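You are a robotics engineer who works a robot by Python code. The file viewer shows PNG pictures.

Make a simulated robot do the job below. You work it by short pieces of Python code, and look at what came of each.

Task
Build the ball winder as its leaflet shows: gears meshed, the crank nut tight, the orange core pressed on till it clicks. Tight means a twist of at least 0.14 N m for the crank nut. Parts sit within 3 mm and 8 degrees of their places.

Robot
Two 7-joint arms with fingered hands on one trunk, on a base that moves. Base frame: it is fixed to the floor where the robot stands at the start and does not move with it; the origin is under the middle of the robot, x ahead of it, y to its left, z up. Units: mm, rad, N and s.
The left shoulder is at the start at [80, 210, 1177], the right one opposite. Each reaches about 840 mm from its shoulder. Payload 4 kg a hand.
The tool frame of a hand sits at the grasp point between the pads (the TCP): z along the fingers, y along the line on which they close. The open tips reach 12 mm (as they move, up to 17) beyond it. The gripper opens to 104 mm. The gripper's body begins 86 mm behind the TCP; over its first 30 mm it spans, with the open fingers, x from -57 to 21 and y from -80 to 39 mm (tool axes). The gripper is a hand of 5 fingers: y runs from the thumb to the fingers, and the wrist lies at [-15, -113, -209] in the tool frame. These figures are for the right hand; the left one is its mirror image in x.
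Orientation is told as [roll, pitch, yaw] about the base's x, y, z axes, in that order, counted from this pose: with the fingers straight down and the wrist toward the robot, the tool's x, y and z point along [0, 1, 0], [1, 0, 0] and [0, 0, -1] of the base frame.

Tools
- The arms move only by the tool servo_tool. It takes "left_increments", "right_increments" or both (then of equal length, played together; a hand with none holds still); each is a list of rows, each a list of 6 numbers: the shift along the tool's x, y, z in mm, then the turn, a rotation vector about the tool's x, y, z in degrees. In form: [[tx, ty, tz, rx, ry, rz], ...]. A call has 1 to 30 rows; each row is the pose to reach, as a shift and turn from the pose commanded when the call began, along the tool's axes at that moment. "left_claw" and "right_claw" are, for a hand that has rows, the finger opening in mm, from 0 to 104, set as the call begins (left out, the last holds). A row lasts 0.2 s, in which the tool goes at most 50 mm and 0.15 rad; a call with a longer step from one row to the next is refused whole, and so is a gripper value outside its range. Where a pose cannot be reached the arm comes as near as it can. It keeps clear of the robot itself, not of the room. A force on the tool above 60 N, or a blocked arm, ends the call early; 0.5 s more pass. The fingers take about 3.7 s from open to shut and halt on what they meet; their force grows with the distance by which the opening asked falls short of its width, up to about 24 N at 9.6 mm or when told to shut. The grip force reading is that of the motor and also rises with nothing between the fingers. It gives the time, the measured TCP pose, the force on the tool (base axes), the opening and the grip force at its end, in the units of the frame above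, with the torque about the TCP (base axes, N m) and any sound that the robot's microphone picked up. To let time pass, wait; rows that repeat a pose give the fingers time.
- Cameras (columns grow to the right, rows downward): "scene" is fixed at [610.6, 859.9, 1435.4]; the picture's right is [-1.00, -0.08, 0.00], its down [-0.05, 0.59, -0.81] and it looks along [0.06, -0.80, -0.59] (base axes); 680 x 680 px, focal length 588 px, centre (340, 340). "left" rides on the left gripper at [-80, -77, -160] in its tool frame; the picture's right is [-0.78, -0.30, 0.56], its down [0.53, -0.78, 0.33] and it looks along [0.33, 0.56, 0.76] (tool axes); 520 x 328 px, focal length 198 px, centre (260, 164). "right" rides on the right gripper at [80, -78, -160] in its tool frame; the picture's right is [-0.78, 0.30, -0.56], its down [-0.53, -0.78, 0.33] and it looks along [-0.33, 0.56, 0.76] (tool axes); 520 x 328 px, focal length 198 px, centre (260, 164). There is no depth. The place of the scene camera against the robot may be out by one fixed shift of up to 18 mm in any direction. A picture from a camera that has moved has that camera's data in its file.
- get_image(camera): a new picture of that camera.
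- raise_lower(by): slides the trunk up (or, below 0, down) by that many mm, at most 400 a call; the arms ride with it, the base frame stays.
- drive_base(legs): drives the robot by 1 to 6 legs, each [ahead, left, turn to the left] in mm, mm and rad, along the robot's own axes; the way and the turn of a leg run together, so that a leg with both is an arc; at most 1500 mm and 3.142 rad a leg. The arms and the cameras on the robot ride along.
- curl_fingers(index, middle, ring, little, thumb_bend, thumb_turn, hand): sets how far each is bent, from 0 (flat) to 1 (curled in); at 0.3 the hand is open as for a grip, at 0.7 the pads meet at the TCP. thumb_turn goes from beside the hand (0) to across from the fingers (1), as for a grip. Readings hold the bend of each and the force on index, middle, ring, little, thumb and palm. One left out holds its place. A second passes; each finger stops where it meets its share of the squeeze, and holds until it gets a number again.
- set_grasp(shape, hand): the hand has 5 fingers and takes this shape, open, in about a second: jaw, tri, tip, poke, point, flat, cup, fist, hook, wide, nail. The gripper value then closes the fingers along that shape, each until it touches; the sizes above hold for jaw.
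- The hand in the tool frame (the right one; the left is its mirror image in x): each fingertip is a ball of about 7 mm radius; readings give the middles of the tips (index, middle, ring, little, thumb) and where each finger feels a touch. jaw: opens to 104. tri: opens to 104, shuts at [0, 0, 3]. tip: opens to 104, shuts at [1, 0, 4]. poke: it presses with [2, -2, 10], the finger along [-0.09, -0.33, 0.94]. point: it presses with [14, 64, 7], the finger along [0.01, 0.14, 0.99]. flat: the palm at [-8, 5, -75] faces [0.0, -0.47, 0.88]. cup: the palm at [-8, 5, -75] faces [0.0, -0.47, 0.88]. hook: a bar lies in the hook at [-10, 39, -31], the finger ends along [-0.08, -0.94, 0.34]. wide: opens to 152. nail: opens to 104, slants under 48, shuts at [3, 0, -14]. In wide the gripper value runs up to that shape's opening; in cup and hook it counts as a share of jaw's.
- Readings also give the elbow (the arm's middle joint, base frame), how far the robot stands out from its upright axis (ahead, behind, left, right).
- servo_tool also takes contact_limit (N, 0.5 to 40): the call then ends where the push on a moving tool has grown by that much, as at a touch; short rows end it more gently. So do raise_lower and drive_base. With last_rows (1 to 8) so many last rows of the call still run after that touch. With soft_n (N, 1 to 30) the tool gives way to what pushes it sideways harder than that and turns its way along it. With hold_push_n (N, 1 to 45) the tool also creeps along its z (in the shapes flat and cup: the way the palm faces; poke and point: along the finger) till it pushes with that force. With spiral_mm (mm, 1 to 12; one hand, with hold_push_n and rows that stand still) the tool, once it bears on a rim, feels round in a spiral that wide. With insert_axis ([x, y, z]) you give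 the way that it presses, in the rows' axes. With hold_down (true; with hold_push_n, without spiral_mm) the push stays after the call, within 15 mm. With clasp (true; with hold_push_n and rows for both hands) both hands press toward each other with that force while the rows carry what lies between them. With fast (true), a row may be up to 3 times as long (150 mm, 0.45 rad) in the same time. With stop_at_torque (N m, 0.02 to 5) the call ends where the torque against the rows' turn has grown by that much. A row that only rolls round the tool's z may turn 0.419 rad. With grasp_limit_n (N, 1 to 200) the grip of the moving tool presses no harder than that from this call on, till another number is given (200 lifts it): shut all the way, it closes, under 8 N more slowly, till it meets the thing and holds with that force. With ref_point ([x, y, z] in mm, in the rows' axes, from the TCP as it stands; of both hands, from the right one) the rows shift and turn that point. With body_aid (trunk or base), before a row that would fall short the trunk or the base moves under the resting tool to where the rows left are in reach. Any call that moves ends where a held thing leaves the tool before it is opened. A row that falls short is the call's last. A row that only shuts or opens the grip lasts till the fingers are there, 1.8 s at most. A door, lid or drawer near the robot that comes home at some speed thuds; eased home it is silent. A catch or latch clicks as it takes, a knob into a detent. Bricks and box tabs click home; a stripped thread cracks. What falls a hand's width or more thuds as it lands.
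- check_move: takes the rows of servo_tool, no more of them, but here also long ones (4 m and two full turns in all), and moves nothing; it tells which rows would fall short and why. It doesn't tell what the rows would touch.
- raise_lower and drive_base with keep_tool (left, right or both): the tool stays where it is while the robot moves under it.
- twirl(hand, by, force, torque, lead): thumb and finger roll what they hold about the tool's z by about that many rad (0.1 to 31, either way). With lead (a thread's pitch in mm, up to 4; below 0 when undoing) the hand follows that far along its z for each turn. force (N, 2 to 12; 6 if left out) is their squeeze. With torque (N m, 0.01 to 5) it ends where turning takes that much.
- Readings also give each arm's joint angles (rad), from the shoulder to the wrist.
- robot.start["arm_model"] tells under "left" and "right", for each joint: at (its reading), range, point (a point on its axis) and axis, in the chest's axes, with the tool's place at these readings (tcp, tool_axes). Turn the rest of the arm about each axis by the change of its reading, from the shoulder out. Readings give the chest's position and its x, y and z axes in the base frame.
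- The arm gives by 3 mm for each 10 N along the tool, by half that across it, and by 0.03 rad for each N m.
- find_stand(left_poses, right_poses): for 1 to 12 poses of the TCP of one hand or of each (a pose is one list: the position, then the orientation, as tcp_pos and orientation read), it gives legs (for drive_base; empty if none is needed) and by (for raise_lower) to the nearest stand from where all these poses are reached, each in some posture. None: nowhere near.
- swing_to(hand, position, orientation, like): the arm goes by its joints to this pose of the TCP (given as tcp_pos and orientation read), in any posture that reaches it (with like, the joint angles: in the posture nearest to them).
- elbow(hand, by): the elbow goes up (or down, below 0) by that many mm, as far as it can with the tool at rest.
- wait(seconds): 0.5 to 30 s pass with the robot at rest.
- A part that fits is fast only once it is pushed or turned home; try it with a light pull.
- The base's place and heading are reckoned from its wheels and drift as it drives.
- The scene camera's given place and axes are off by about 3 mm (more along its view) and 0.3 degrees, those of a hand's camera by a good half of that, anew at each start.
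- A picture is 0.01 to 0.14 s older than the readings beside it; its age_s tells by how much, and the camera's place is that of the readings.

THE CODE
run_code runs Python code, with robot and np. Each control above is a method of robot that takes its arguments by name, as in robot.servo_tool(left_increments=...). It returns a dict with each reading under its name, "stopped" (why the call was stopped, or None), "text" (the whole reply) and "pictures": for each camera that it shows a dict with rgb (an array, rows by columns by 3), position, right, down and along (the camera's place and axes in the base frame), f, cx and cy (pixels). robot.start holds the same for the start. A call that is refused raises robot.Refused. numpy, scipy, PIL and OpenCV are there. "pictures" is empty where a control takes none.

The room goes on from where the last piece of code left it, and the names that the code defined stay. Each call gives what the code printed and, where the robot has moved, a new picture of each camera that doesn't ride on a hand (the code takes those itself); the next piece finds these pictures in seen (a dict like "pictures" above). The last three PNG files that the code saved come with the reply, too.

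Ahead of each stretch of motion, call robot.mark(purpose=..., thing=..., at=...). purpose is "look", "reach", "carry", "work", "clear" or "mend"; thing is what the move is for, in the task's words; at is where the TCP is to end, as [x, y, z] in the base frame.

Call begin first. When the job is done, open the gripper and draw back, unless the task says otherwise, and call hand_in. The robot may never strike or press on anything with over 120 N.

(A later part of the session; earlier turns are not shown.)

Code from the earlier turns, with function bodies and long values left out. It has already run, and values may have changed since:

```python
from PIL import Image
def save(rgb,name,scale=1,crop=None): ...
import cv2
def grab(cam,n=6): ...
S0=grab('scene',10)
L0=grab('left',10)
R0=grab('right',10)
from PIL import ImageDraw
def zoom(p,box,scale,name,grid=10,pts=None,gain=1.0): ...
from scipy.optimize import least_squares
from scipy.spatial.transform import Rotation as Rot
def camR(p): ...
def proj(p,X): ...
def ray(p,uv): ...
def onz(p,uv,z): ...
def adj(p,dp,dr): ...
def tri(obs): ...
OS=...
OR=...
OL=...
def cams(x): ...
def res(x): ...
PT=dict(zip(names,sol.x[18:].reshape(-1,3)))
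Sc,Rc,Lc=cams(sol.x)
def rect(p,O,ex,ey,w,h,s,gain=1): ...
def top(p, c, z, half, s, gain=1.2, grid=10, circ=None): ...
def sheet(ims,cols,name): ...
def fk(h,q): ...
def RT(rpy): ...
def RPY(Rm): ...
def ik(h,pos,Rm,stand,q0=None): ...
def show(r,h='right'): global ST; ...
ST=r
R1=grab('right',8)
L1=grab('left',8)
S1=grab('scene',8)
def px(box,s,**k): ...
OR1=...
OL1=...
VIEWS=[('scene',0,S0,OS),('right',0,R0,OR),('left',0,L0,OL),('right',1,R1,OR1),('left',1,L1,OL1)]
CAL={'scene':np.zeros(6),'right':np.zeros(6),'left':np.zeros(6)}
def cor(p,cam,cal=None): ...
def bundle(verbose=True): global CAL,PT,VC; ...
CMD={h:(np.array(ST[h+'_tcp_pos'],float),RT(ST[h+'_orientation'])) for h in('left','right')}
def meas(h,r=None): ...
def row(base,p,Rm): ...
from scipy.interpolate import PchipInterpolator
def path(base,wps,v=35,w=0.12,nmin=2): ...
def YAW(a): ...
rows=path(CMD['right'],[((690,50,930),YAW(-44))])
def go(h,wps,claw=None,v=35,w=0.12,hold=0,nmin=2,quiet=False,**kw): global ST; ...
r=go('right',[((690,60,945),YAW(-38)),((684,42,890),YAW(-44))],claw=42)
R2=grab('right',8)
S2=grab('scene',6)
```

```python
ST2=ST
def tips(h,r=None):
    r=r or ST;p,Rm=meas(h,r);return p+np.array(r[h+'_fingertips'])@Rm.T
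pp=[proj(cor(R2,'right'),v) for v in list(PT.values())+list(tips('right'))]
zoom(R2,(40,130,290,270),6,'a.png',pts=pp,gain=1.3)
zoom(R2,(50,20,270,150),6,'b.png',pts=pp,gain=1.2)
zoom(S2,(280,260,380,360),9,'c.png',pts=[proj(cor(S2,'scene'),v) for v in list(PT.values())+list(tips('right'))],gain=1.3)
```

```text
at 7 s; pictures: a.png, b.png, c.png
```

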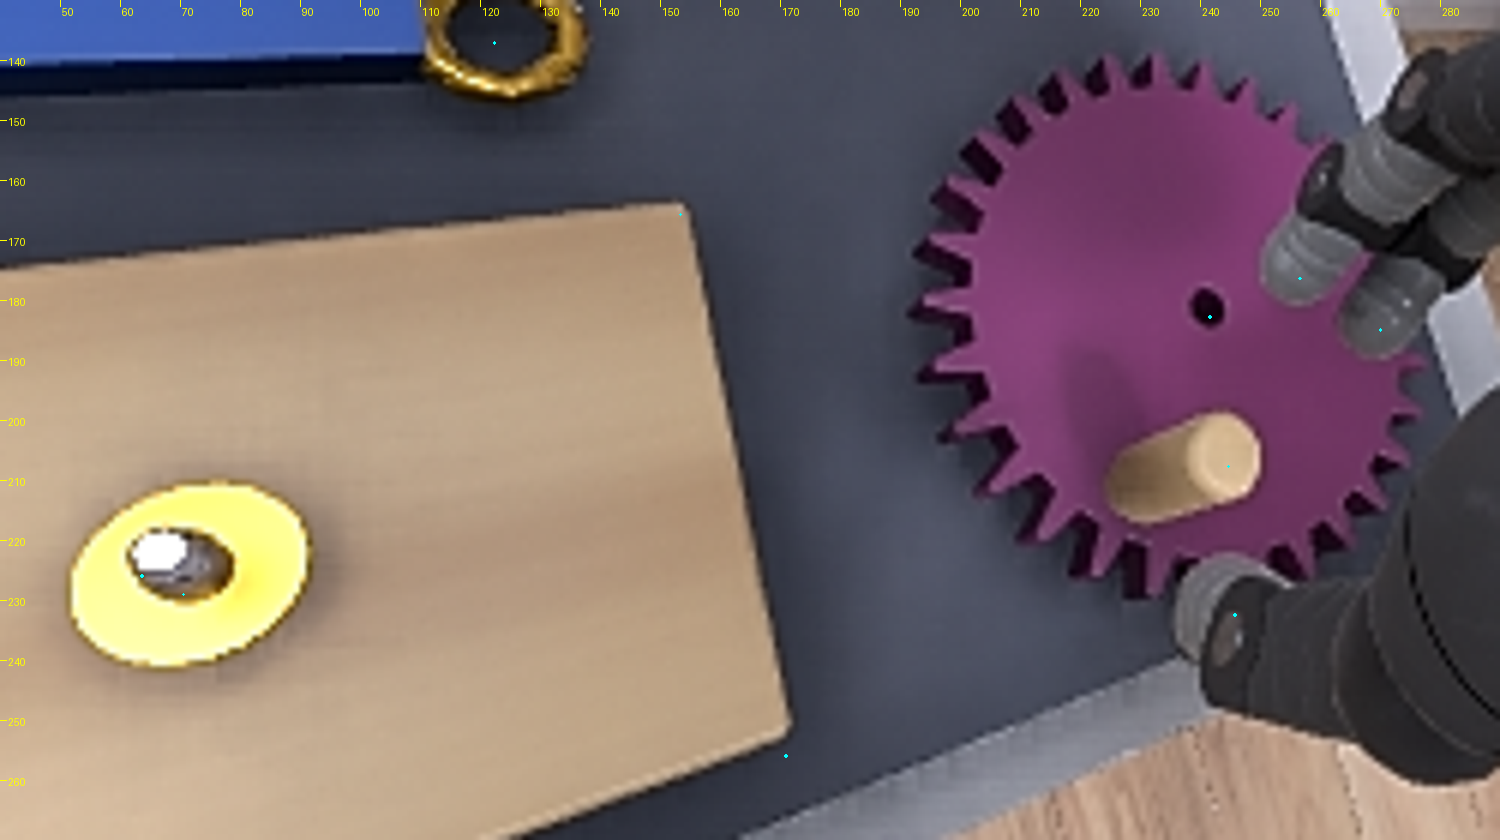

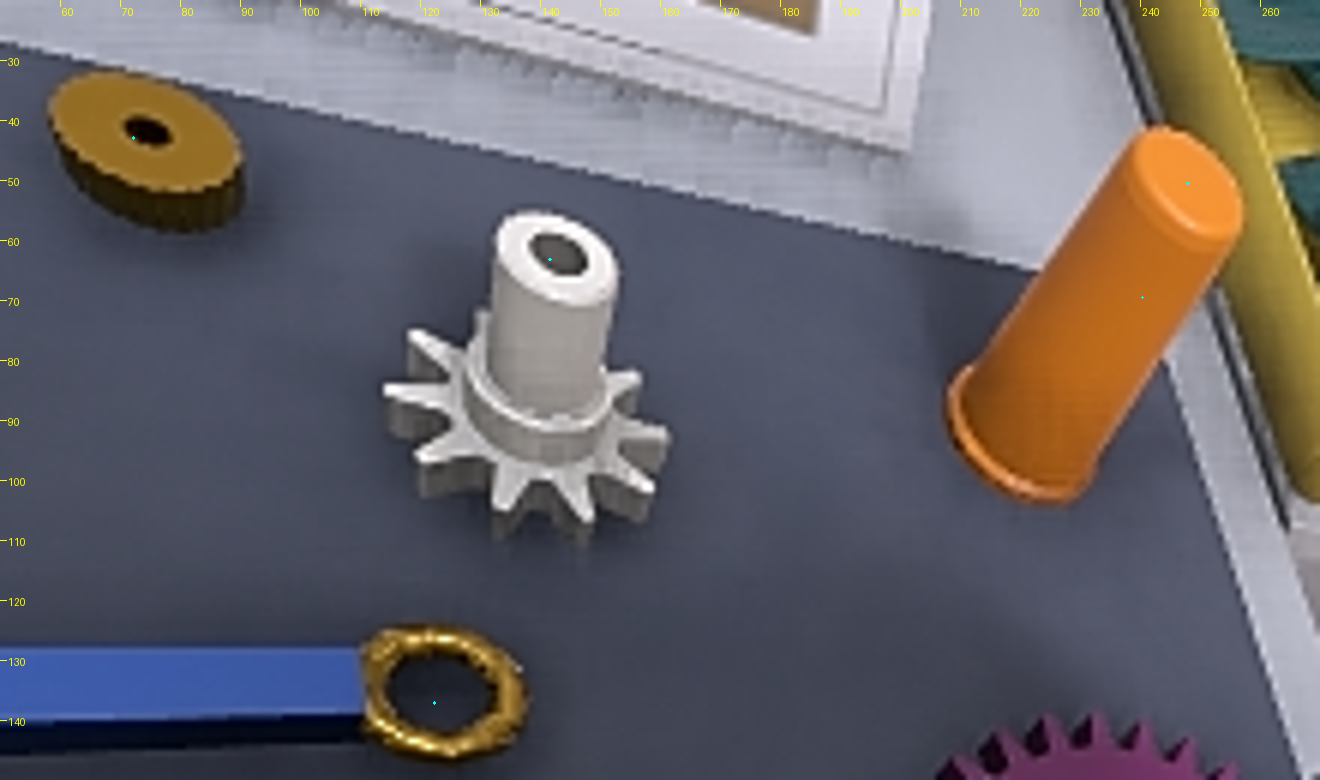

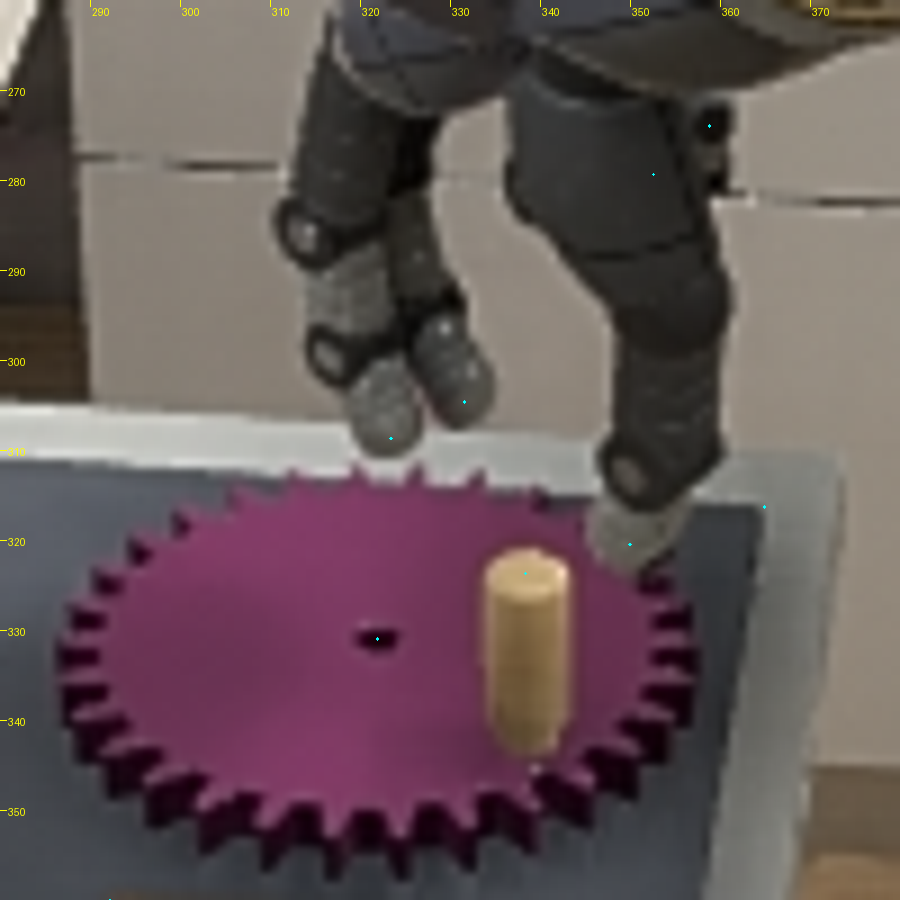

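```python
OR2=px((40,130),6,bighole=(1207.5,307),handle=(1224,457),bc1=(686,202),bc2=(793,733),w1=(192.5,573),p1=(159,550))
OR2.update(px((50,20),6,nut=(148,131),white=(559,254),core=(1189,178),ring=(442,690)))
VIEWS.append(('right',1,R2,OR2))
bundle()
def resid(i):
    c,e,p,O=VIEWS[i];print({k:np.round(proj(VC[i],PT[k])-O[k],1).tolist() for k in O if k in PT})
for i in range(len(VIEWS)): resid(i)
```

```text
cost 27.55863050264736 odo [-4.07 -1.41 -3.21]
scene [-6.59 -0.41  5.89  1.4   1.89  3.2 ]
right [ 0.3  -0.03  1.17  1.71  1.99 -0.29]
left [ 0.7   0.22 -1.8   0.27 -0.46 -0.72]
[[ 0.    0.   -0.   -0.   -0.   -0.  ]
 [ 0.   -0.06  0.02 -0.3  -0.31 -0.15]
 [-0.01  0.06  0.03  0.29 -0.49  0.24]
 [ 0.05  0.08 -0.04  0.49 -0.1  -0.23]
 [ 0.   -0.09 -0.01 -0.42  0.29 -0.17]
 [-0.04  0.02  0.    0.02  0.4   0.45]]
bighole [716.02   5.78 824.47]; handle [683.64  37.5  863.65]; core [864.49 -16.32 900.95]; white [852.62  99.5  866.56]; ring [796.42 124.73 818.85]; bc1 [754.49 106.32 835.45]; bc2 [665.74 110.76 836.12]; w1 [713.38 173.17 838.77]; p1 [713.43 173.03 863.23]; w2 [717.44 257.55 838.53]; p2 [717.55 257.42 863.28]; m1 [920.96 -78.71 810.87]; m2 [641.95 -63.7  813.17]; nut [904.76 149.11 824.59]; green [891.34 220.92 831.88]; disc [875.68 326.26 827.05]; w3 [719.65 302.32 838.18]; p3 [719.75 302.3  874.69]; sock [723.05 382.24 858.98]; bc3 [768.96 404.64 834.25]; bc4 [679.34 408.27 833.6 ]
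{'bighole': [-0.1, 0.1], 'handle': [0.2, 0.2], 'core': [-0.0, -0.0], 'white': [0.1, 0.0], 'ring': [-0.2, -0.1], 'bc1': [0.1, -0.1], 'bc2': [-0.0, -0.2], 'w1': [0.0, -0.1], 'p1': [-0.0, -0.0], 'w2': [-0.0, -0.1], 'p2': [0.0, 0.2], 'm1': [-0.0, -0.0], 'm2': [0.0, 0.0], 'nut': [-0.1, -0.0], 'green': [0.1, 0.3], 'disc': [-0.1, -0.1], 'w3': [0.1, 0.0], 'p3': [-0.0, -0.1], 'sock': [0.2, -0.0], 'bc3': [0.1, -0.0], 'bc4': [-0.4, 0.0]}
{'disc': [-0.0, 0.1], 'p3': [-0.0, 0.0], 'w3': [-0.1, 0.0], 'p2': [0.0, -0.1], 'w2': [0.0, 0.1], 'p1': [0.0, 0.1], 'w1': [-0.1, -0.1], 'green': [0.2, -0.3], 'nut': [0.1, 0.1], 'white': [0.1, 0.0], 'core': [0.0, -0.1], 'bighole': [-0.2, -0.0], 'handle': [-0.3, -0.1], 'ring': [-0.0, 0.1], 'bc1': [-0.0, 0.0], 'bc2': [0.4, 0.3], 'm1': [-0.0, 0.0], 'm2': [0.0, -0.0]}
{'bighole': [0.1, -0.1], 'handle': [0.0, 0.1], 'white': [0.1, 0.1], 'nut': [-0.1, -0.0], 'green': [-0.8, -1.2], 'disc': [-0.3, 0.0], 'w1': [-0.1, 0.1], 'w2': [0.2, 0.1], 'w3': [0.2, 0.1], 'sock': [0.1, 0.1], 'bc1': [0.1, 0.0], 'bc2': [-0.2, 0.2]}
{'bc3': [0.1, -0.1], 'bc4': [-0.2, 0.3], 'sock': [0.1, -0.1], 'w3': [0.1, -0.1], 'p3': [0.0, -0.1], 'w2': [-0.2, -0.1], 'p2': [0.0, 0.1], 'w1': [-0.2, -0.2], 'p1': [0.0, -0.0], 'disc': [0.0, 0.0], 'green': [0.1, 0.4], 'nut': [0.1, 0.2], 'core': [0.0, -0.0], 'bc1': [-0.0, -0.1]}
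{'disc': [0.0, 0.2], 'green': [0.1, 0.3], 'p3': [0.1, 0.1], 'w3': [-0.0, -0.2], 'p2': [0.1, -0.2], 'w2': [0.0, -0.2], 'sock': [-0.3, -0.0], 'bc3': [0.1, 0.1], 'bc4': [0.1, -0.2]}
{'bighole': [0.1, 0.0], 'handle': [0.2, -0.2], 'bc1': [-0.0, -0.0], 'bc2': [-0.2, 0.1], 'w1': [0.1, -0.0], 'p1': [-0.0, 0.0], 'nut': [-0.1, 0.1], 'white': [-0.1, -0.0], 'core': [0.0, 0.1], 'ring': [-0.0, 0.1]}
at 7 s; pictures: none, as the robot has not moved
```

```python
Rg=YAW(-44.4)
pg=np.r_[PT['handle'][:2],845]-Rg@np.array([-0.3,1.5,0])
r=go('right',[(pg,Rg)],v=16,claw=32)
r=robot.servo_tool(right_increments=[[0]*6]*2,right_claw=0);show(r);print(r['right_fingertips'])
print([l for l in r['text'].split('\n') if 'touch' in l])
R3=grab('right',6)
zoom(R3,(170,120,330,270),6,'a.png',gain=1.3)
```

```text
t 8.3 stopped None | pos [683.0, 38.4, 843.3] rpy [  0.11  -0.11 -44.06] F [0.6, 0.3, -0.2] M [-0.01, -0.01, -0.02] w 29.8 g 0.0 ff [0.0, 0.0, 0.0, 0.1, 0.0, 0.0]
t 10.2 stopped None | pos [682.6, 39.4, 844.5] rpy [  0.    -0.11 -44.75] F [0.7, -0.7, -0.4] M [-0.02, -0.04, -0.04] w 7.7 g 17.1 ff [8.1, 9.0, 0.1, 0.0, 15.4, 0.1]
[[9.0, 9.2, 4.3], [-8.7, 10.4, 3.9], [-24.4, -7.0, -62.8], [-36.1, -6.4, -68.0], [0.4, -10.9, 2.4]]
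['right_touch: [[6.7, 5.9, 3.5], [-5.4, 7.7, 5.8], -, -, [0.3, -5.9, 2.6]]']
at 10 s; pictures: scene, a.png
```

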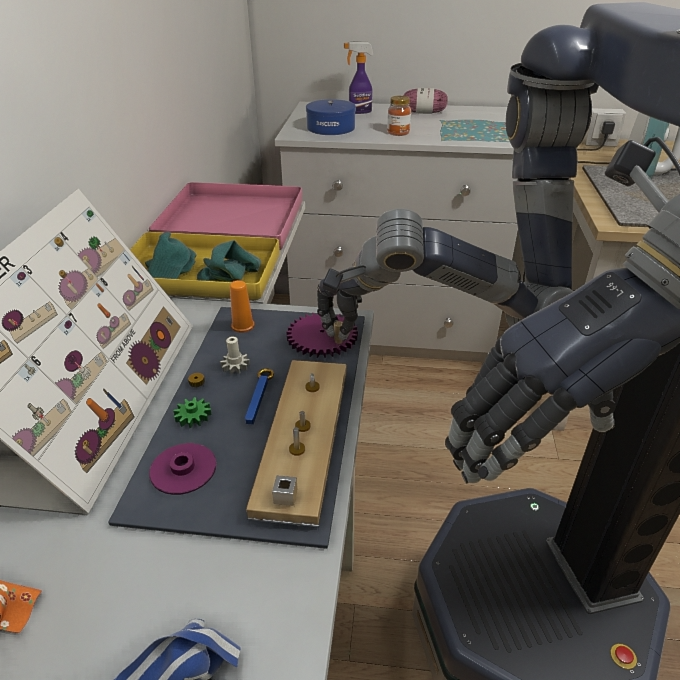

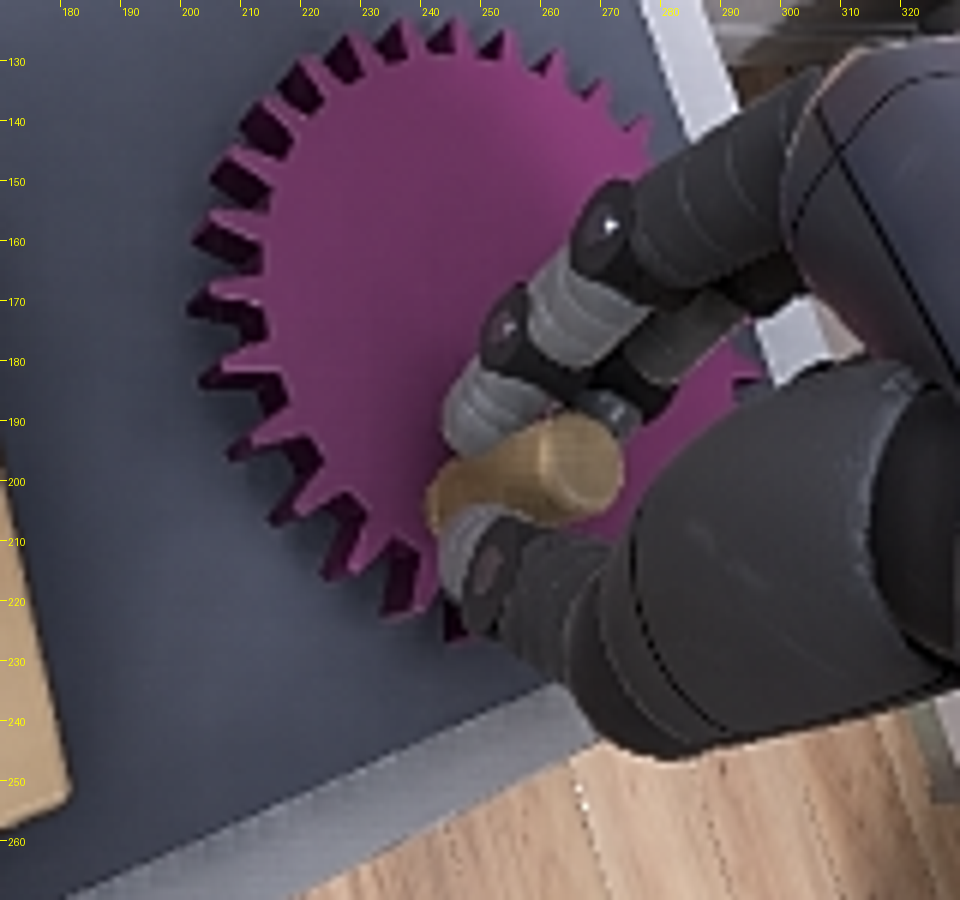

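```python
import time
def grab(cam,n=6):
    global ST
    rs=[robot.get_image(camera=cam) for _ in range(n)]
    p=dict(rs[-1]['pictures'][cam]); p['rgb']=np.mean([np.asarray(q['pictures'][cam]['rgb'],float) for q in rs],0)
    if 'right_tcp_pos' in rs[-1]: ST=rs[-1]
    p['st']={k:v for k,v in ST.items() if k!='pictures'}
    return p
R3=grab('right',4);print(ST['t'],ST['right_tcp_pos'],ST['right_orientation'],R3['position'])
robot.mark(purpose='carry',thing='crank gear',at=[682,204,870])
p,Rm=meas('right')
r=go('right',[(p+[0,0,35],Rg),(p+[0,12,68],Rg)],v=12)
print(r['right_fingertips'],r['right_touch'])
time.sleep(1)
R4=grab('right',6);S4=grab('scene',6);show(ST)
zoom(R4,(170,120,330,270),6,'a.png',gain=1.3)
zoom(S4,(270,250,380,400),6,'b.png',gain=1.3)
```

```text
10.2 [682.6, 39.4, 844.5] [0.0, -0.002, -0.781] [ 683.6  152.  1004.9]
t 12.3 stopped None | pos [683.7, 49.8, 912.2] rpy [ -0.23   0.23 -44.06] F [0.2, -0.3, -1.7] M [0.02, 0.02, 0.0] w 5.0 g 24.2 ff [0.0, 13.0, 0.0, 0.0, 18.1, 0.0]
[[7.0, 2.1, 1.2], [-14.9, 16.5, 5.8], [-25.0, -4.5, -66.1], [-36.5, -7.1, -69.7], [-2.2, -2.1, -0.2]] [None, [-11.6, 14.4, 5.4], None, None, [-0.1, 1.9, 1.7]]
t 12.3 stopped None | pos [683.7, 49.8, 912.2] rpy [ -0.23   0.23 -44.06] F [0.2, -0.3, -1.7] M [0.02, 0.02, 0.0] w 5.0 g 24.2 ff [0.0, 13.0, 0.0, 0.0, 18.1, 0.0]
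at 12 s; pictures: scene, a.png, b.png
```

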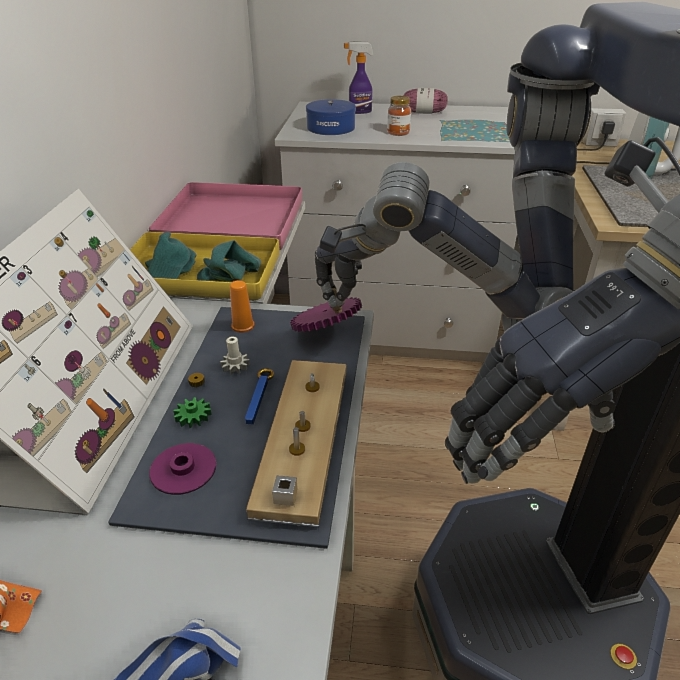

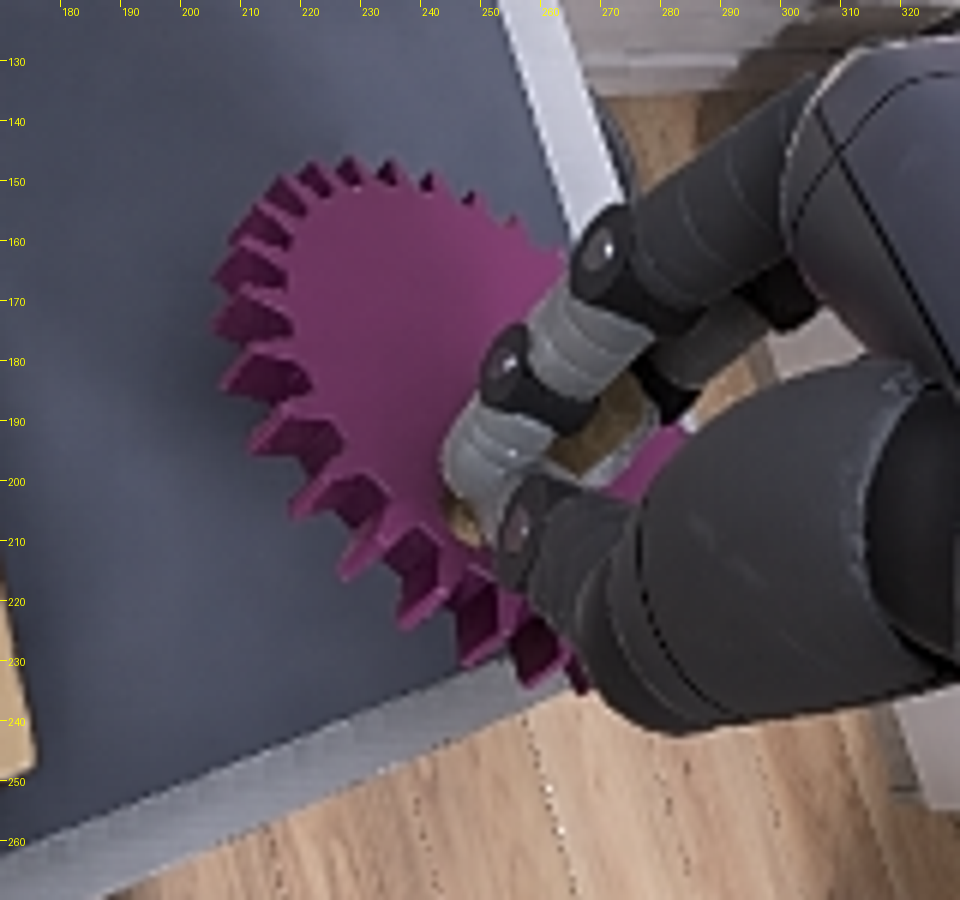

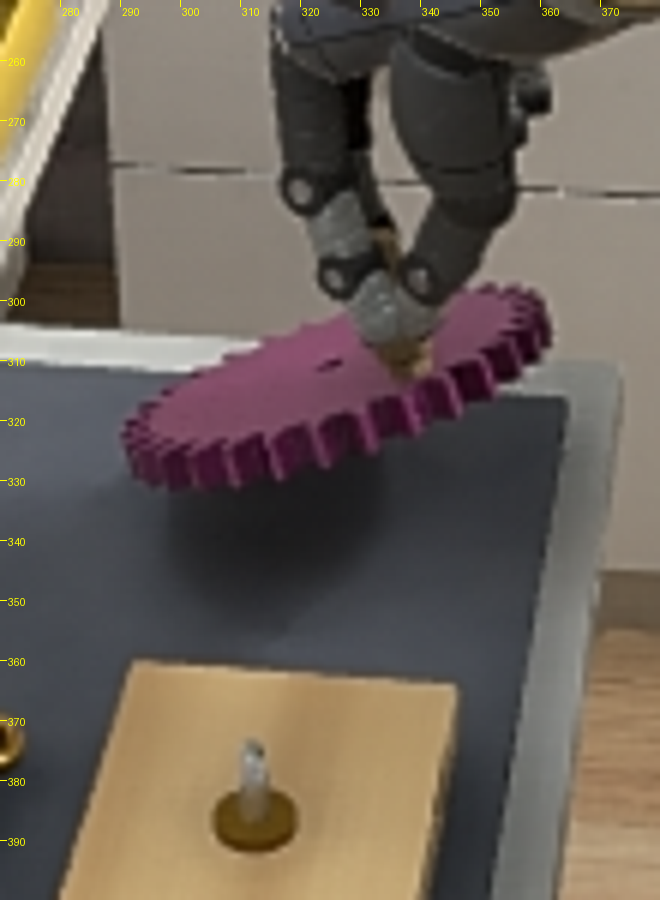

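```python
def circ(r,n=36,c=(0,0)):
    a=np.arange(n)*2*np.pi/n;return np.c_[c[0]+r*np.cos(a),c[1]+r*np.sin(a)]
def gearpoly(N,rr,rt,wr,wt,ph=0):
    o=[]
    for i in range(N):
        a=ph+2*np.pi*i/N;e=np.array([np.cos(a),np.sin(a)]);t=np.array([-e[1],e[0]]);r0=np.sqrt(rr**2-wr**2/4)
        o+=[r0*e-wr/2*t,rt*e-wt/2*t,rt*e+wt/2*t,r0*e+wr/2*t]
    return np.array(o)
SS=6
def render(cam,box,prisms,sig):
    # prisms: (pos,Rm,poly_bottom,poly_top,z0,z1); returns feature maps
    w,h=box[2]-box[0],box[3]-box[1];lab=np.zeros((h*SS,w*SS),np.int32);nf=1+4*len(prisms)
    lut=[np.eye(nf)[0]]
    def P(X): return np.round(((proj(cam,X)-box[:2])*SS-0.5)*16).astype(np.int32)
    for k,(pos,Rm,pb,pt,z0,z1) in enumerate(prisms):
        B=pos+np.c_[pb,np.full(len(pb),z0)]@Rm.T;T=pos+np.c_[pt,np.full(len(pt),z1)]@Rm.T
        b,t=P(B),P(T)
        if z1>z0:
            nrm=np.cross(np.roll(B,-1,0)-B,T-B);nrm/=np.linalg.norm(nrm,axis=1)[:,None]+1e-9
            mid=(B+np.roll(T,-1,0))/2-cam['position']
            for i in np.argsort(-np.linalg.norm(mid,axis=1)):
                if nrm[i]@mid[i]<0:
                    j=(i+1)%len(B);f=np.zeros(nf);f[2+4*k:5+4*k]=[1,nrm[i,0],nrm[i,1]];lut.append(f)
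                    cv2.fillConvexPoly(lab,np.array([b[i],b[j],t[j],t[i]]),len(lut)-1,8,4)
        lut.append(np.eye(nf)[1+4*k]);cv2.fillPoly(lab,[t],len(lut)-1,8,4)
    lut=np.array(lut,np.float32)
    F=[cv2.GaussianBlur(cv2.resize(lut[:,i][lab],(w,h),interpolation=cv2.INTER_AREA),(0,0),sig) if lut[:,i].any() else np.zeros((h,w),np.float32) for i in range(nf)]
    return np.stack(F,-1)
def outline(prisms):
    o=[]
    for (pos,Rm,pb,pt,z0,z1) in prisms:
        o.append(pos+np.c_[pt,np.full(len(pt),z1)]@Rm.T)
        if z1>z0:o.append(pos+np.c_[pb,np.full(len(pb),z0)]@Rm.T)
    return o
def pfit(model,x0,steps,views,sigs=(1.2,0),prior=None,band=3,iters=6,verbose=True):
    # views: (cam, list of masked polygons in px)
    x=np.array(x0,float);steps=np.array(steps,float);free=np.nonzero(steps)[0]
    for sg in sigs:
        D_=[]
        for cam,masks in views:
            uv=proj(cam,np.vstack(outline(model(x))));H_,W_=cam['rgb'].shape[:2]
            box=np.r_[np.maximum(np.floor(uv.min(0))-8,0),np.minimum(np.ceil(uv.max(0))+8,[W_,H_])].astype(int)
            I=np.asarray(cam['rgb'],np.float32)
            if sg: I=cv2.GaussianBlur(I,(0,0),sg)
            s=np.hypot(sg,cam.get('sig',0.4))
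            F=render(cam,box,model(x),0.4)
            cov=F[...,[0]+[i for i in range(1,F.shape[2]) if (i-1)%4<2]]
            m=cv2.dilate((cov.max(-1)<0.97).astype(np.uint8),cv2.getStructuringElement(cv2.MORPH_ELLIPSE,(2*band-1+2*int(sg),)*2))
            for pl in masks: cv2.fillPoly(m,[np.round(np.array(pl)-box[:2]-.5).astype(np.int32)],0)
            m=m>0;yy,xx=np.nonzero(m)
            D_.append((cam,box,s,m,I[box[1]:box[3],box[0]:box[2]][m],(xx-xx.mean())/xx.std(),(yy-yy.mean())/yy.std()))
        def rs(x,Ws=None):
            out=[]
            for i,(cam,box,s,m,I,xx,yy) in enumerate(D_):
                F=render(cam,box,model(x),s)[m].astype(float)
                A=np.c_[F,F[:,:2]*xx[:,None],F[:,:2]*yy[:,None],F[:,0]*xx*xx,F[:,0]*yy*yy,F[:,0]*xx*yy]
                w=np.ones(len(A)) if Ws is None else Ws[i]
                Aw=A*w[:,None];c=np.linalg.solve(Aw.T@Aw+1e-3*np.eye(A.shape[1]),Aw.T@(I*w[:,None]))
                out.append(A@c-I)
            return out
        Ws=None
        for it in range(iters):
            for _ in range(2 if Ws is None else 1):
                r0=rs(x,Ws);Ws=[]
                for r_ in r0:
                    e=np.linalg.norm(r_,axis=1);Ws.append(1/np.sqrt(1+(e/(3*np.median(e)+6))**2))
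            fl=lambda rr:np.concatenate([(a*w[:,None]).ravel() for a,w in zip(rr,Ws)])
            r0=fl(rs(x,Ws));J=[]
            for i in free:
                d=np.zeros(len(x));d[i]=steps[i];J.append((fl(rs(x+d,Ws))-fl(rs(x-d,Ws)))/2)
            J=np.array(J).T;s2=np.mean(r0**2)*6;Hh=J.T@J/s2;g=J.T@r0/s2
            if prior is not None:
                pw=(steps[free]/np.array(prior,float)[free])**2;Hh=Hh+np.diag(pw);g=g+pw*(x-np.array(x0))[free]/steps[free]
            dx=-np.linalg.solve(Hh+1e-4*np.eye(len(free)),g);dx*=min(1.2,12/max(abs(dx).max(),1e-9))
            x[free]+=dx*steps[free]
            if abs(dx).max()<0.1: break
    if verbose: print('fit',x,'sd',np.sqrt(np.diag(np.linalg.inv(Hh)))*steps[free],'rms',round(float(np.sqrt(np.mean(r0**2))),1))
    return x
def over(cam,prisms,size=600,gain=1.3,margin=8,pts=None,masks=()):
    ol=outline(prisms);uv=proj(cam,np.vstack(ol));c=(uv.min(0)+uv.max(0))/2;hf=int((uv.max(0)-uv.min(0)).max()/2+margin)
    box=[int(c[0])-hf,int(c[1])-hf,int(c[0])+hf,int(c[1])+hf];s=size/(2*hf)
    im=Image.fromarray(np.clip(cam['rgb']*gain,0,255).astype(np.uint8)).crop(box).resize((size,size),Image.BICUBIC);d=ImageDraw.Draw(im,'RGBA')
    for o in ol:
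        q=(proj(cam,o)-box[:2])*s;d.line([tuple(a) for a in np.vstack([q,q[:1]])],fill=(0,255,255,130))
    for pl in masks:
        q=(np.array(pl)-box[:2])*s;d.line([tuple(a) for a in np.vstack([q,q[:1]])],fill=(255,255,0,120))
    for X in ([] if pts is None else pts):
        q=(proj(cam,X)-box[:2])*s;d.ellipse([q[0]-2,q[1]-2,q[0]+2,q[1]+2],fill=(255,0,0))
    d.text((3,3),f'{box[:2]} x{s:.2f}',fill=(255,255,0))
    return im
def pose(x): return np.array(x[:3],float),(Rot.from_rotvec(np.radians([x[3],x[4],0]))*Rot.from_euler('z',x[5],degrees=True)).as_matrix()
def m_big(x):
    p,Rm=pose(x);g=gearpoly(30,*x[6:10])
    return [(p,Rm,g,g,-x[10],0),(p,Rm,circ(x[11]),circ(x[11]),0,0)]
Sc=cor(S0,'scene');c2=VC[5]
mk2=[[(248,170),(262,148),(300,140),(300,190),(262,192),(249,181)],[(222,205),(243,196),(253,203),(250,215),(226,220)],[(233,228),(240,220),(258,223),(280,195),(300,250),(233,250)]]
mkS=[[(332,319),(345,319),(345,346),(332,346)]]
a0=np.degrees(np.arctan2(*(onz(c2,(193.5,179.8),824.5)-PT['bighole'])[[1,0]]));print(a0)
t0=time.time()
xb=pfit(m_big,np.r_[PT['bighole'],0,0,a0,55,64,7,1.5,10,4.3],[.2,.2,.2,0,0,.2,.2,.2,.3,.3,.3,.2],[(c2,mk2),(Sc,mkS)])
print(time.time()-t0)
sheet([over(c2,m_big(xb),700,masks=mk2),over(Sc,m_big(xb),700)],2,'a.png')
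```

```text
75.90742800568806
fit [715.88   5.67 824.09   0.     0.    75.81  54.45  63.32   6.03   2.3   10.6    4.12] sd [0.02 0.03 0.04 0.02 0.03 0.04 0.06 0.06 0.1  0.07] rms 7.0
3.043112277984619
at 12 s; pictures: a.png
```

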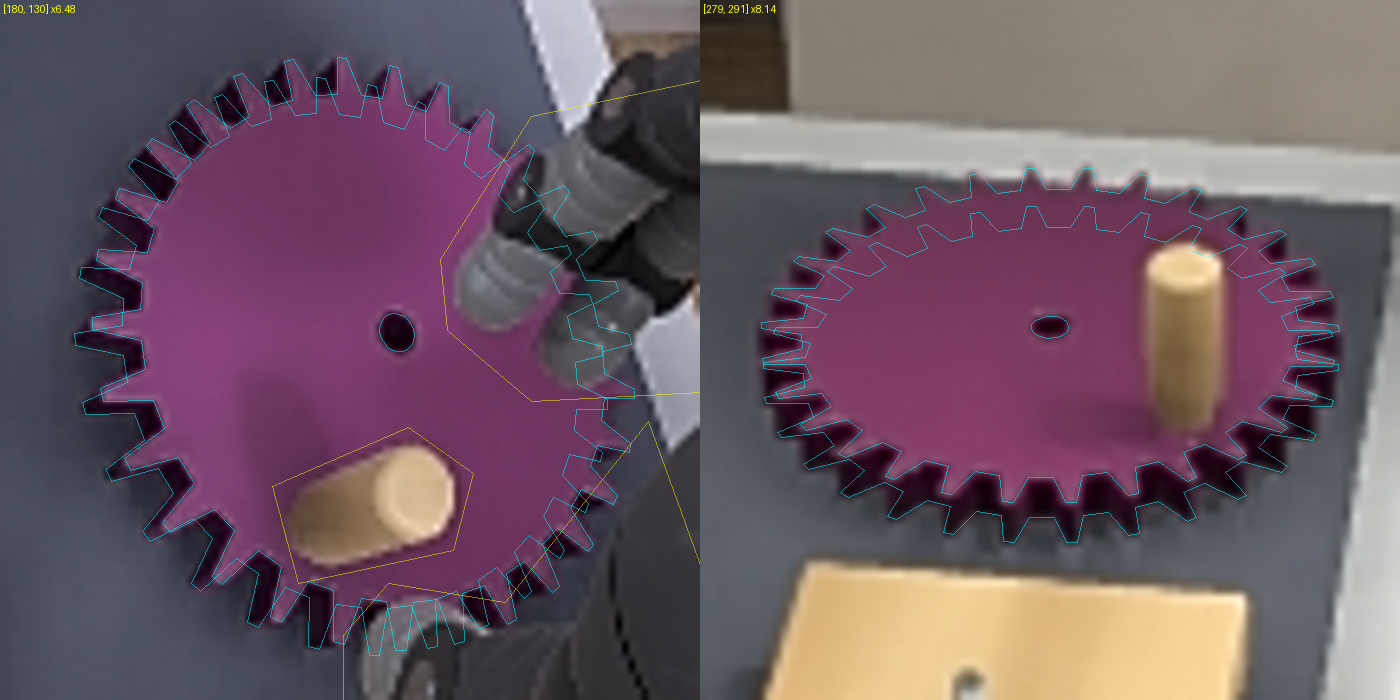

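```python
c4=cor(R4,'right');s4=cor(S4,'scene')
tp=[(170+a/6,120+b/6) for a,b in [(467,664),(403,627),(345,578),(296,514),(260,445),(241,377),(236,310),(240,252),(258,207),(281,175),(318,158),(355,157),(394,161),(436,175)]]
best=[]
for k0 in range(-3,4):
    def f(x):
        p,Rm=pose(x);a=np.radians((k0-np.arange(len(tp)))*12)
        X=p+np.c_[63.3*np.cos(a),63.3*np.sin(a),0*a]@Rm.T
        return np.r_[(proj(c4,X)-tp).ravel(),2*(proj(s4,p)-(324.8,310.6)),0.3*(proj(s4,p+Rm@[45,0,0])-(337.5,311.5))]
    s=least_squares(f,[710,25,870,17,17,135]);best.append((s.cost,s.x));print(k0,round(s.cost,2),s.x)
x4=min(best,key=lambda a:a[0])[1]
p4,Rm4=pose(x4);ph,Rh=meas('right')
print('axis in tool',Rh.T@Rm4[:,2],'centre',Rh.T@(p4-ph),'knob base',Rh.T@(p4+Rm4@[45,0,0]-ph),'top',Rh.T@(p4+Rm4@[45,0,40]-ph))
o=np.vstack(outline(m_big(np.r_[x4,xb[6:]])));print('lowest',o[np.argmin(o[:,2])])
zoom(S1,(170,170,320,310),7,'a.png',gain=1.5,pts=[proj(Sc,v) for v in np.array([780.6,249,1065.5])+np.array(robot.start['right_fingertips'])@RT([-0.003,0.002,0.296]).T])
```

```text
-3 44.57 [704.45  14.47 872.05  11.81  14.24 174.42]
-2 42.11 [704.4   14.55 872.23  11.81  14.33 162.37]
-1 39.16 [704.33  14.68 872.42  11.87  14.39 150.32]
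0 36.58 [704.26  14.82 872.6   11.98  14.41 138.29]
1 35.31 [704.18  14.96 872.75  12.11  14.4  126.26]
2 36.15 [704.11  15.08 872.86  12.24  14.37 114.24]
3 39.59 [704.05  15.18 872.94  12.36  14.32 102.24]
axis in tool [ 0.02  0.32 -0.95] centre [-10.64  39.1   39.34] knob base [-2.97 -2.98 25.37] top [ -2.22   9.74 -12.54]
lowest [746.99 -21.96 842.29]
at 12 s; pictures: a.png
```

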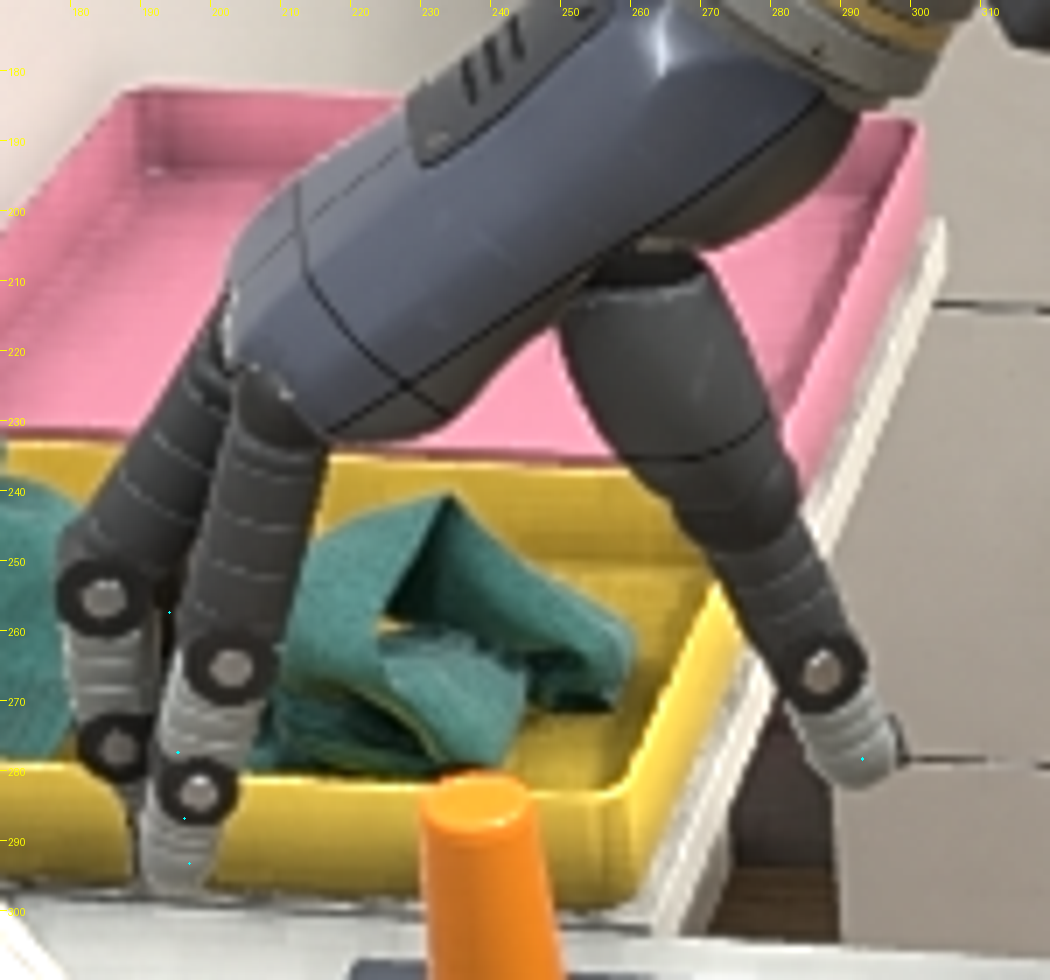

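```python
def align(a,b=(0,0,1)):
    a=np.asarray(a,float)/np.linalg.norm(a);c=np.cross(a,b);return Rot.from_rotvec(c/(np.linalg.norm(c)+1e-12)*np.arctan2(np.linalg.norm(c),a@b)).as_matrix()
ph,Rh=meas('right')
Rn=align(Rm4[:,2])@Rh
rows=path((ph,Rh),[(ph+[0,8,-4],Rn)],w=0.04)
print(robot.check_move(right_increments=rows)['text'])
robot.mark(purpose='mend',thing='crank gear',at=[684,58,908])
r=go('right',[(ph+[0,8,-4],Rn)],w=0.04)
print(r['right_fingertips'],r['right_touch'])
time.sleep(1)
R5=grab('right',6);S5=grab('scene',6);show(ST)
zoom(R5,(170,120,330,270),6,'a.png',gain=1.3)
zoom(S5,(270,250,380,400),6,'b.png',gain=1.3)
```

```text
every row is in reach
right fingertips at the last pose, as now bent (base frame): [[689.0, 62.0, 907.0], [685.0, 36.0, 907.0], [646.0, 57.0, 969.0], [636.0, 50.0, 972.0], [680.0, 58.0, 908.0]]
t 13.5 stopped stopped in row 5 (right hand): the held thing left the tool; the commanded pose is now the measured one | pos [681.7, 54.4, 911.7] rpy [  0.4   -7.56 -44.06] F [-1.0, -0.4, -1.6] M [0.02, 0.0, 0.0] w 3.9 g 9.7 ff [22.4, 18.6, 0.0, 0.1, 0.1, 0.0]
[[7.8, 0.6, 2.1], [-9.3, 18.8, 7.8], [-25.7, -6.0, -59.5], [-36.4, -7.0, -65.9], [-1.5, -4.7, 0.4]] [[5.0, 3.2, 5.4], [-7.0, 16.5, 5.7], None, None, None]
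t 13.5 stopped stopped in row 5 (right hand): the held thing left the tool; the commanded pose is now the measured one | pos [681.7, 54.4, 911.7] rpy [  0.4   -7.56 -44.06] F [-1.0, -0.4, -1.6] M [0.02, 0.0, 0.0] w 3.9 g 9.7 ff [22.4, 18.6, 0.0, 0.1, 0.1, 0.0]
at 14 s; pictures: scene, a.png, b.png
```

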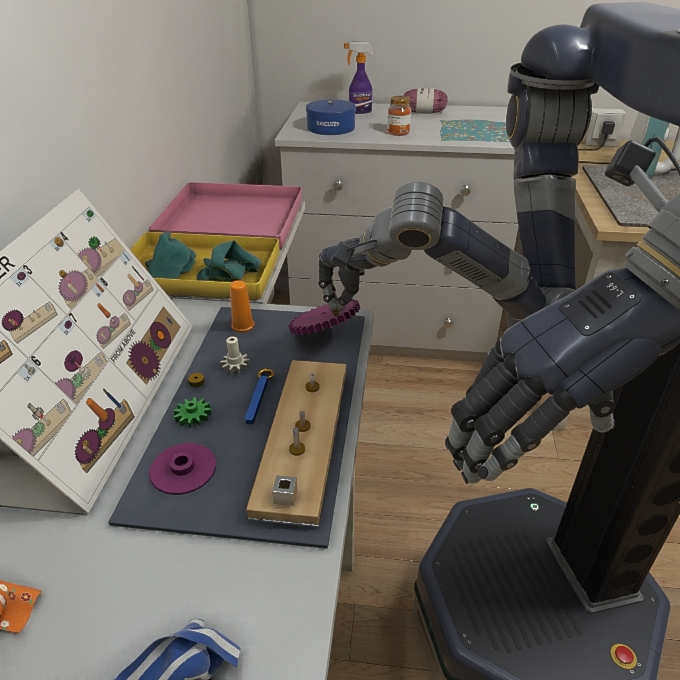

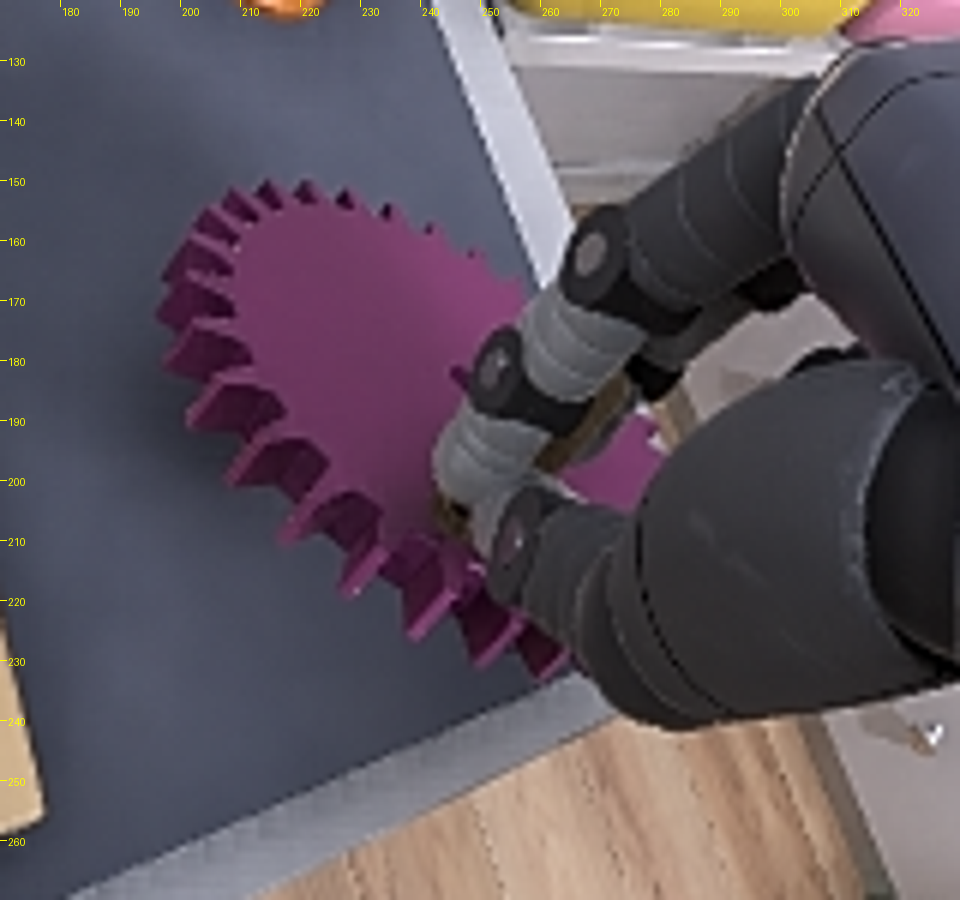

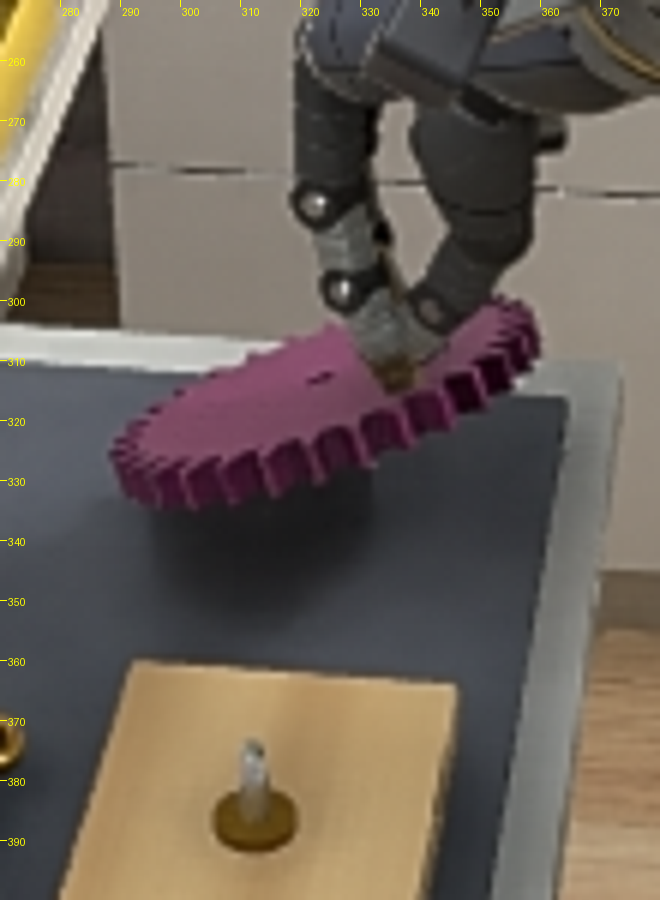

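```python
ph,Rh=meas('right')
robot.mark(purpose='mend',thing='crank gear',at=[680,52,849])
r=go('right',[((686,46,886),Rh),((678,54,849),Rh)],v=5,contact_limit=5)
print(r['right_fingertips'],r['right_touch'])
R6=grab('right',4);S6=grab('scene',4)
zoom(R6,(170,110,330,270),4,'a.png',gain=1.3)
zoom(S6,(270,270,380,380),6,'b.png',gain=1.3)
```

```text
t 16.9 stopped stopped in row 16 (right hand): the held thing left the tool; the commanded pose is now the measured one | pos [678.9, 53.3, 851.1] rpy [  0.4   -7.73 -44.23] F [0.2, 0.6, -0.6] M [0.0, 0.02, 0.03] w 0.3 g 23.2 ff [0.1, 0.0, 0.1, 0.0, 0.1, 0.0]
Traceback (most recent call last):
  File "code18", line 5, in <module>
    print(r['right_fingertips'],r['right_touch'])
                                ~^^^^^^^^^^^^^^^
KeyError: 'right_touch'
at 17 s; pictures: scene
```

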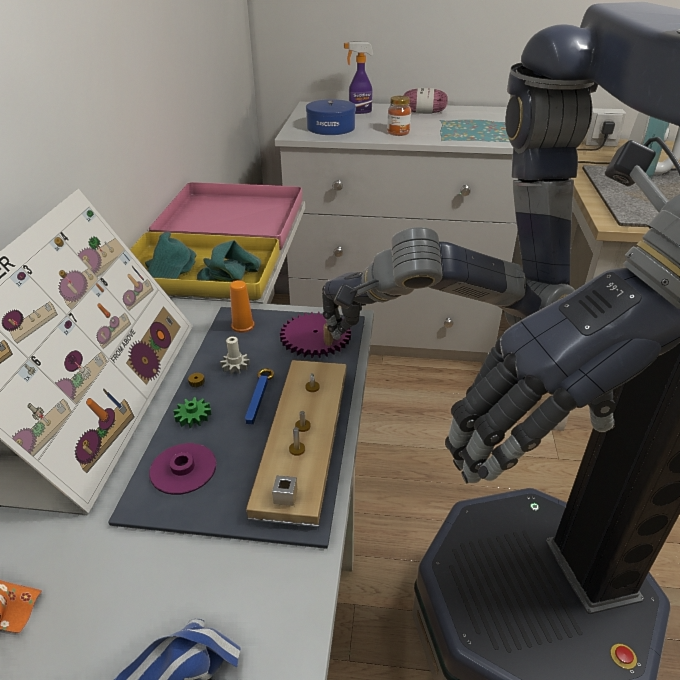

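```python
print(r['right_fingertips'],r['right_elbow'],r['right_joint angles'],r['chest position'])
R6=grab('right',6);S6=grab('scene',6)
zoom(R6,(170,110,330,270),5,'a.png',gain=1.3)
zoom(S6,(270,270,380,380),7,'b.png',gain=1.3)
```

```text
[[6.7, -1.0, 1.8], [-9.6, 6.2, 3.4], [-25.9, -5.3, -63.9], [-36.9, -5.1, -70.5], [-1.4, 4.1, -2.1]] [343.7, 6.5, 887.7] [-1.447, 0.312, 1.061, 1.909, -1.07, -1.742, 1.075] [238.7, 107.5, 1177.1]
at 17 s; pictures: a.png, b.png
```

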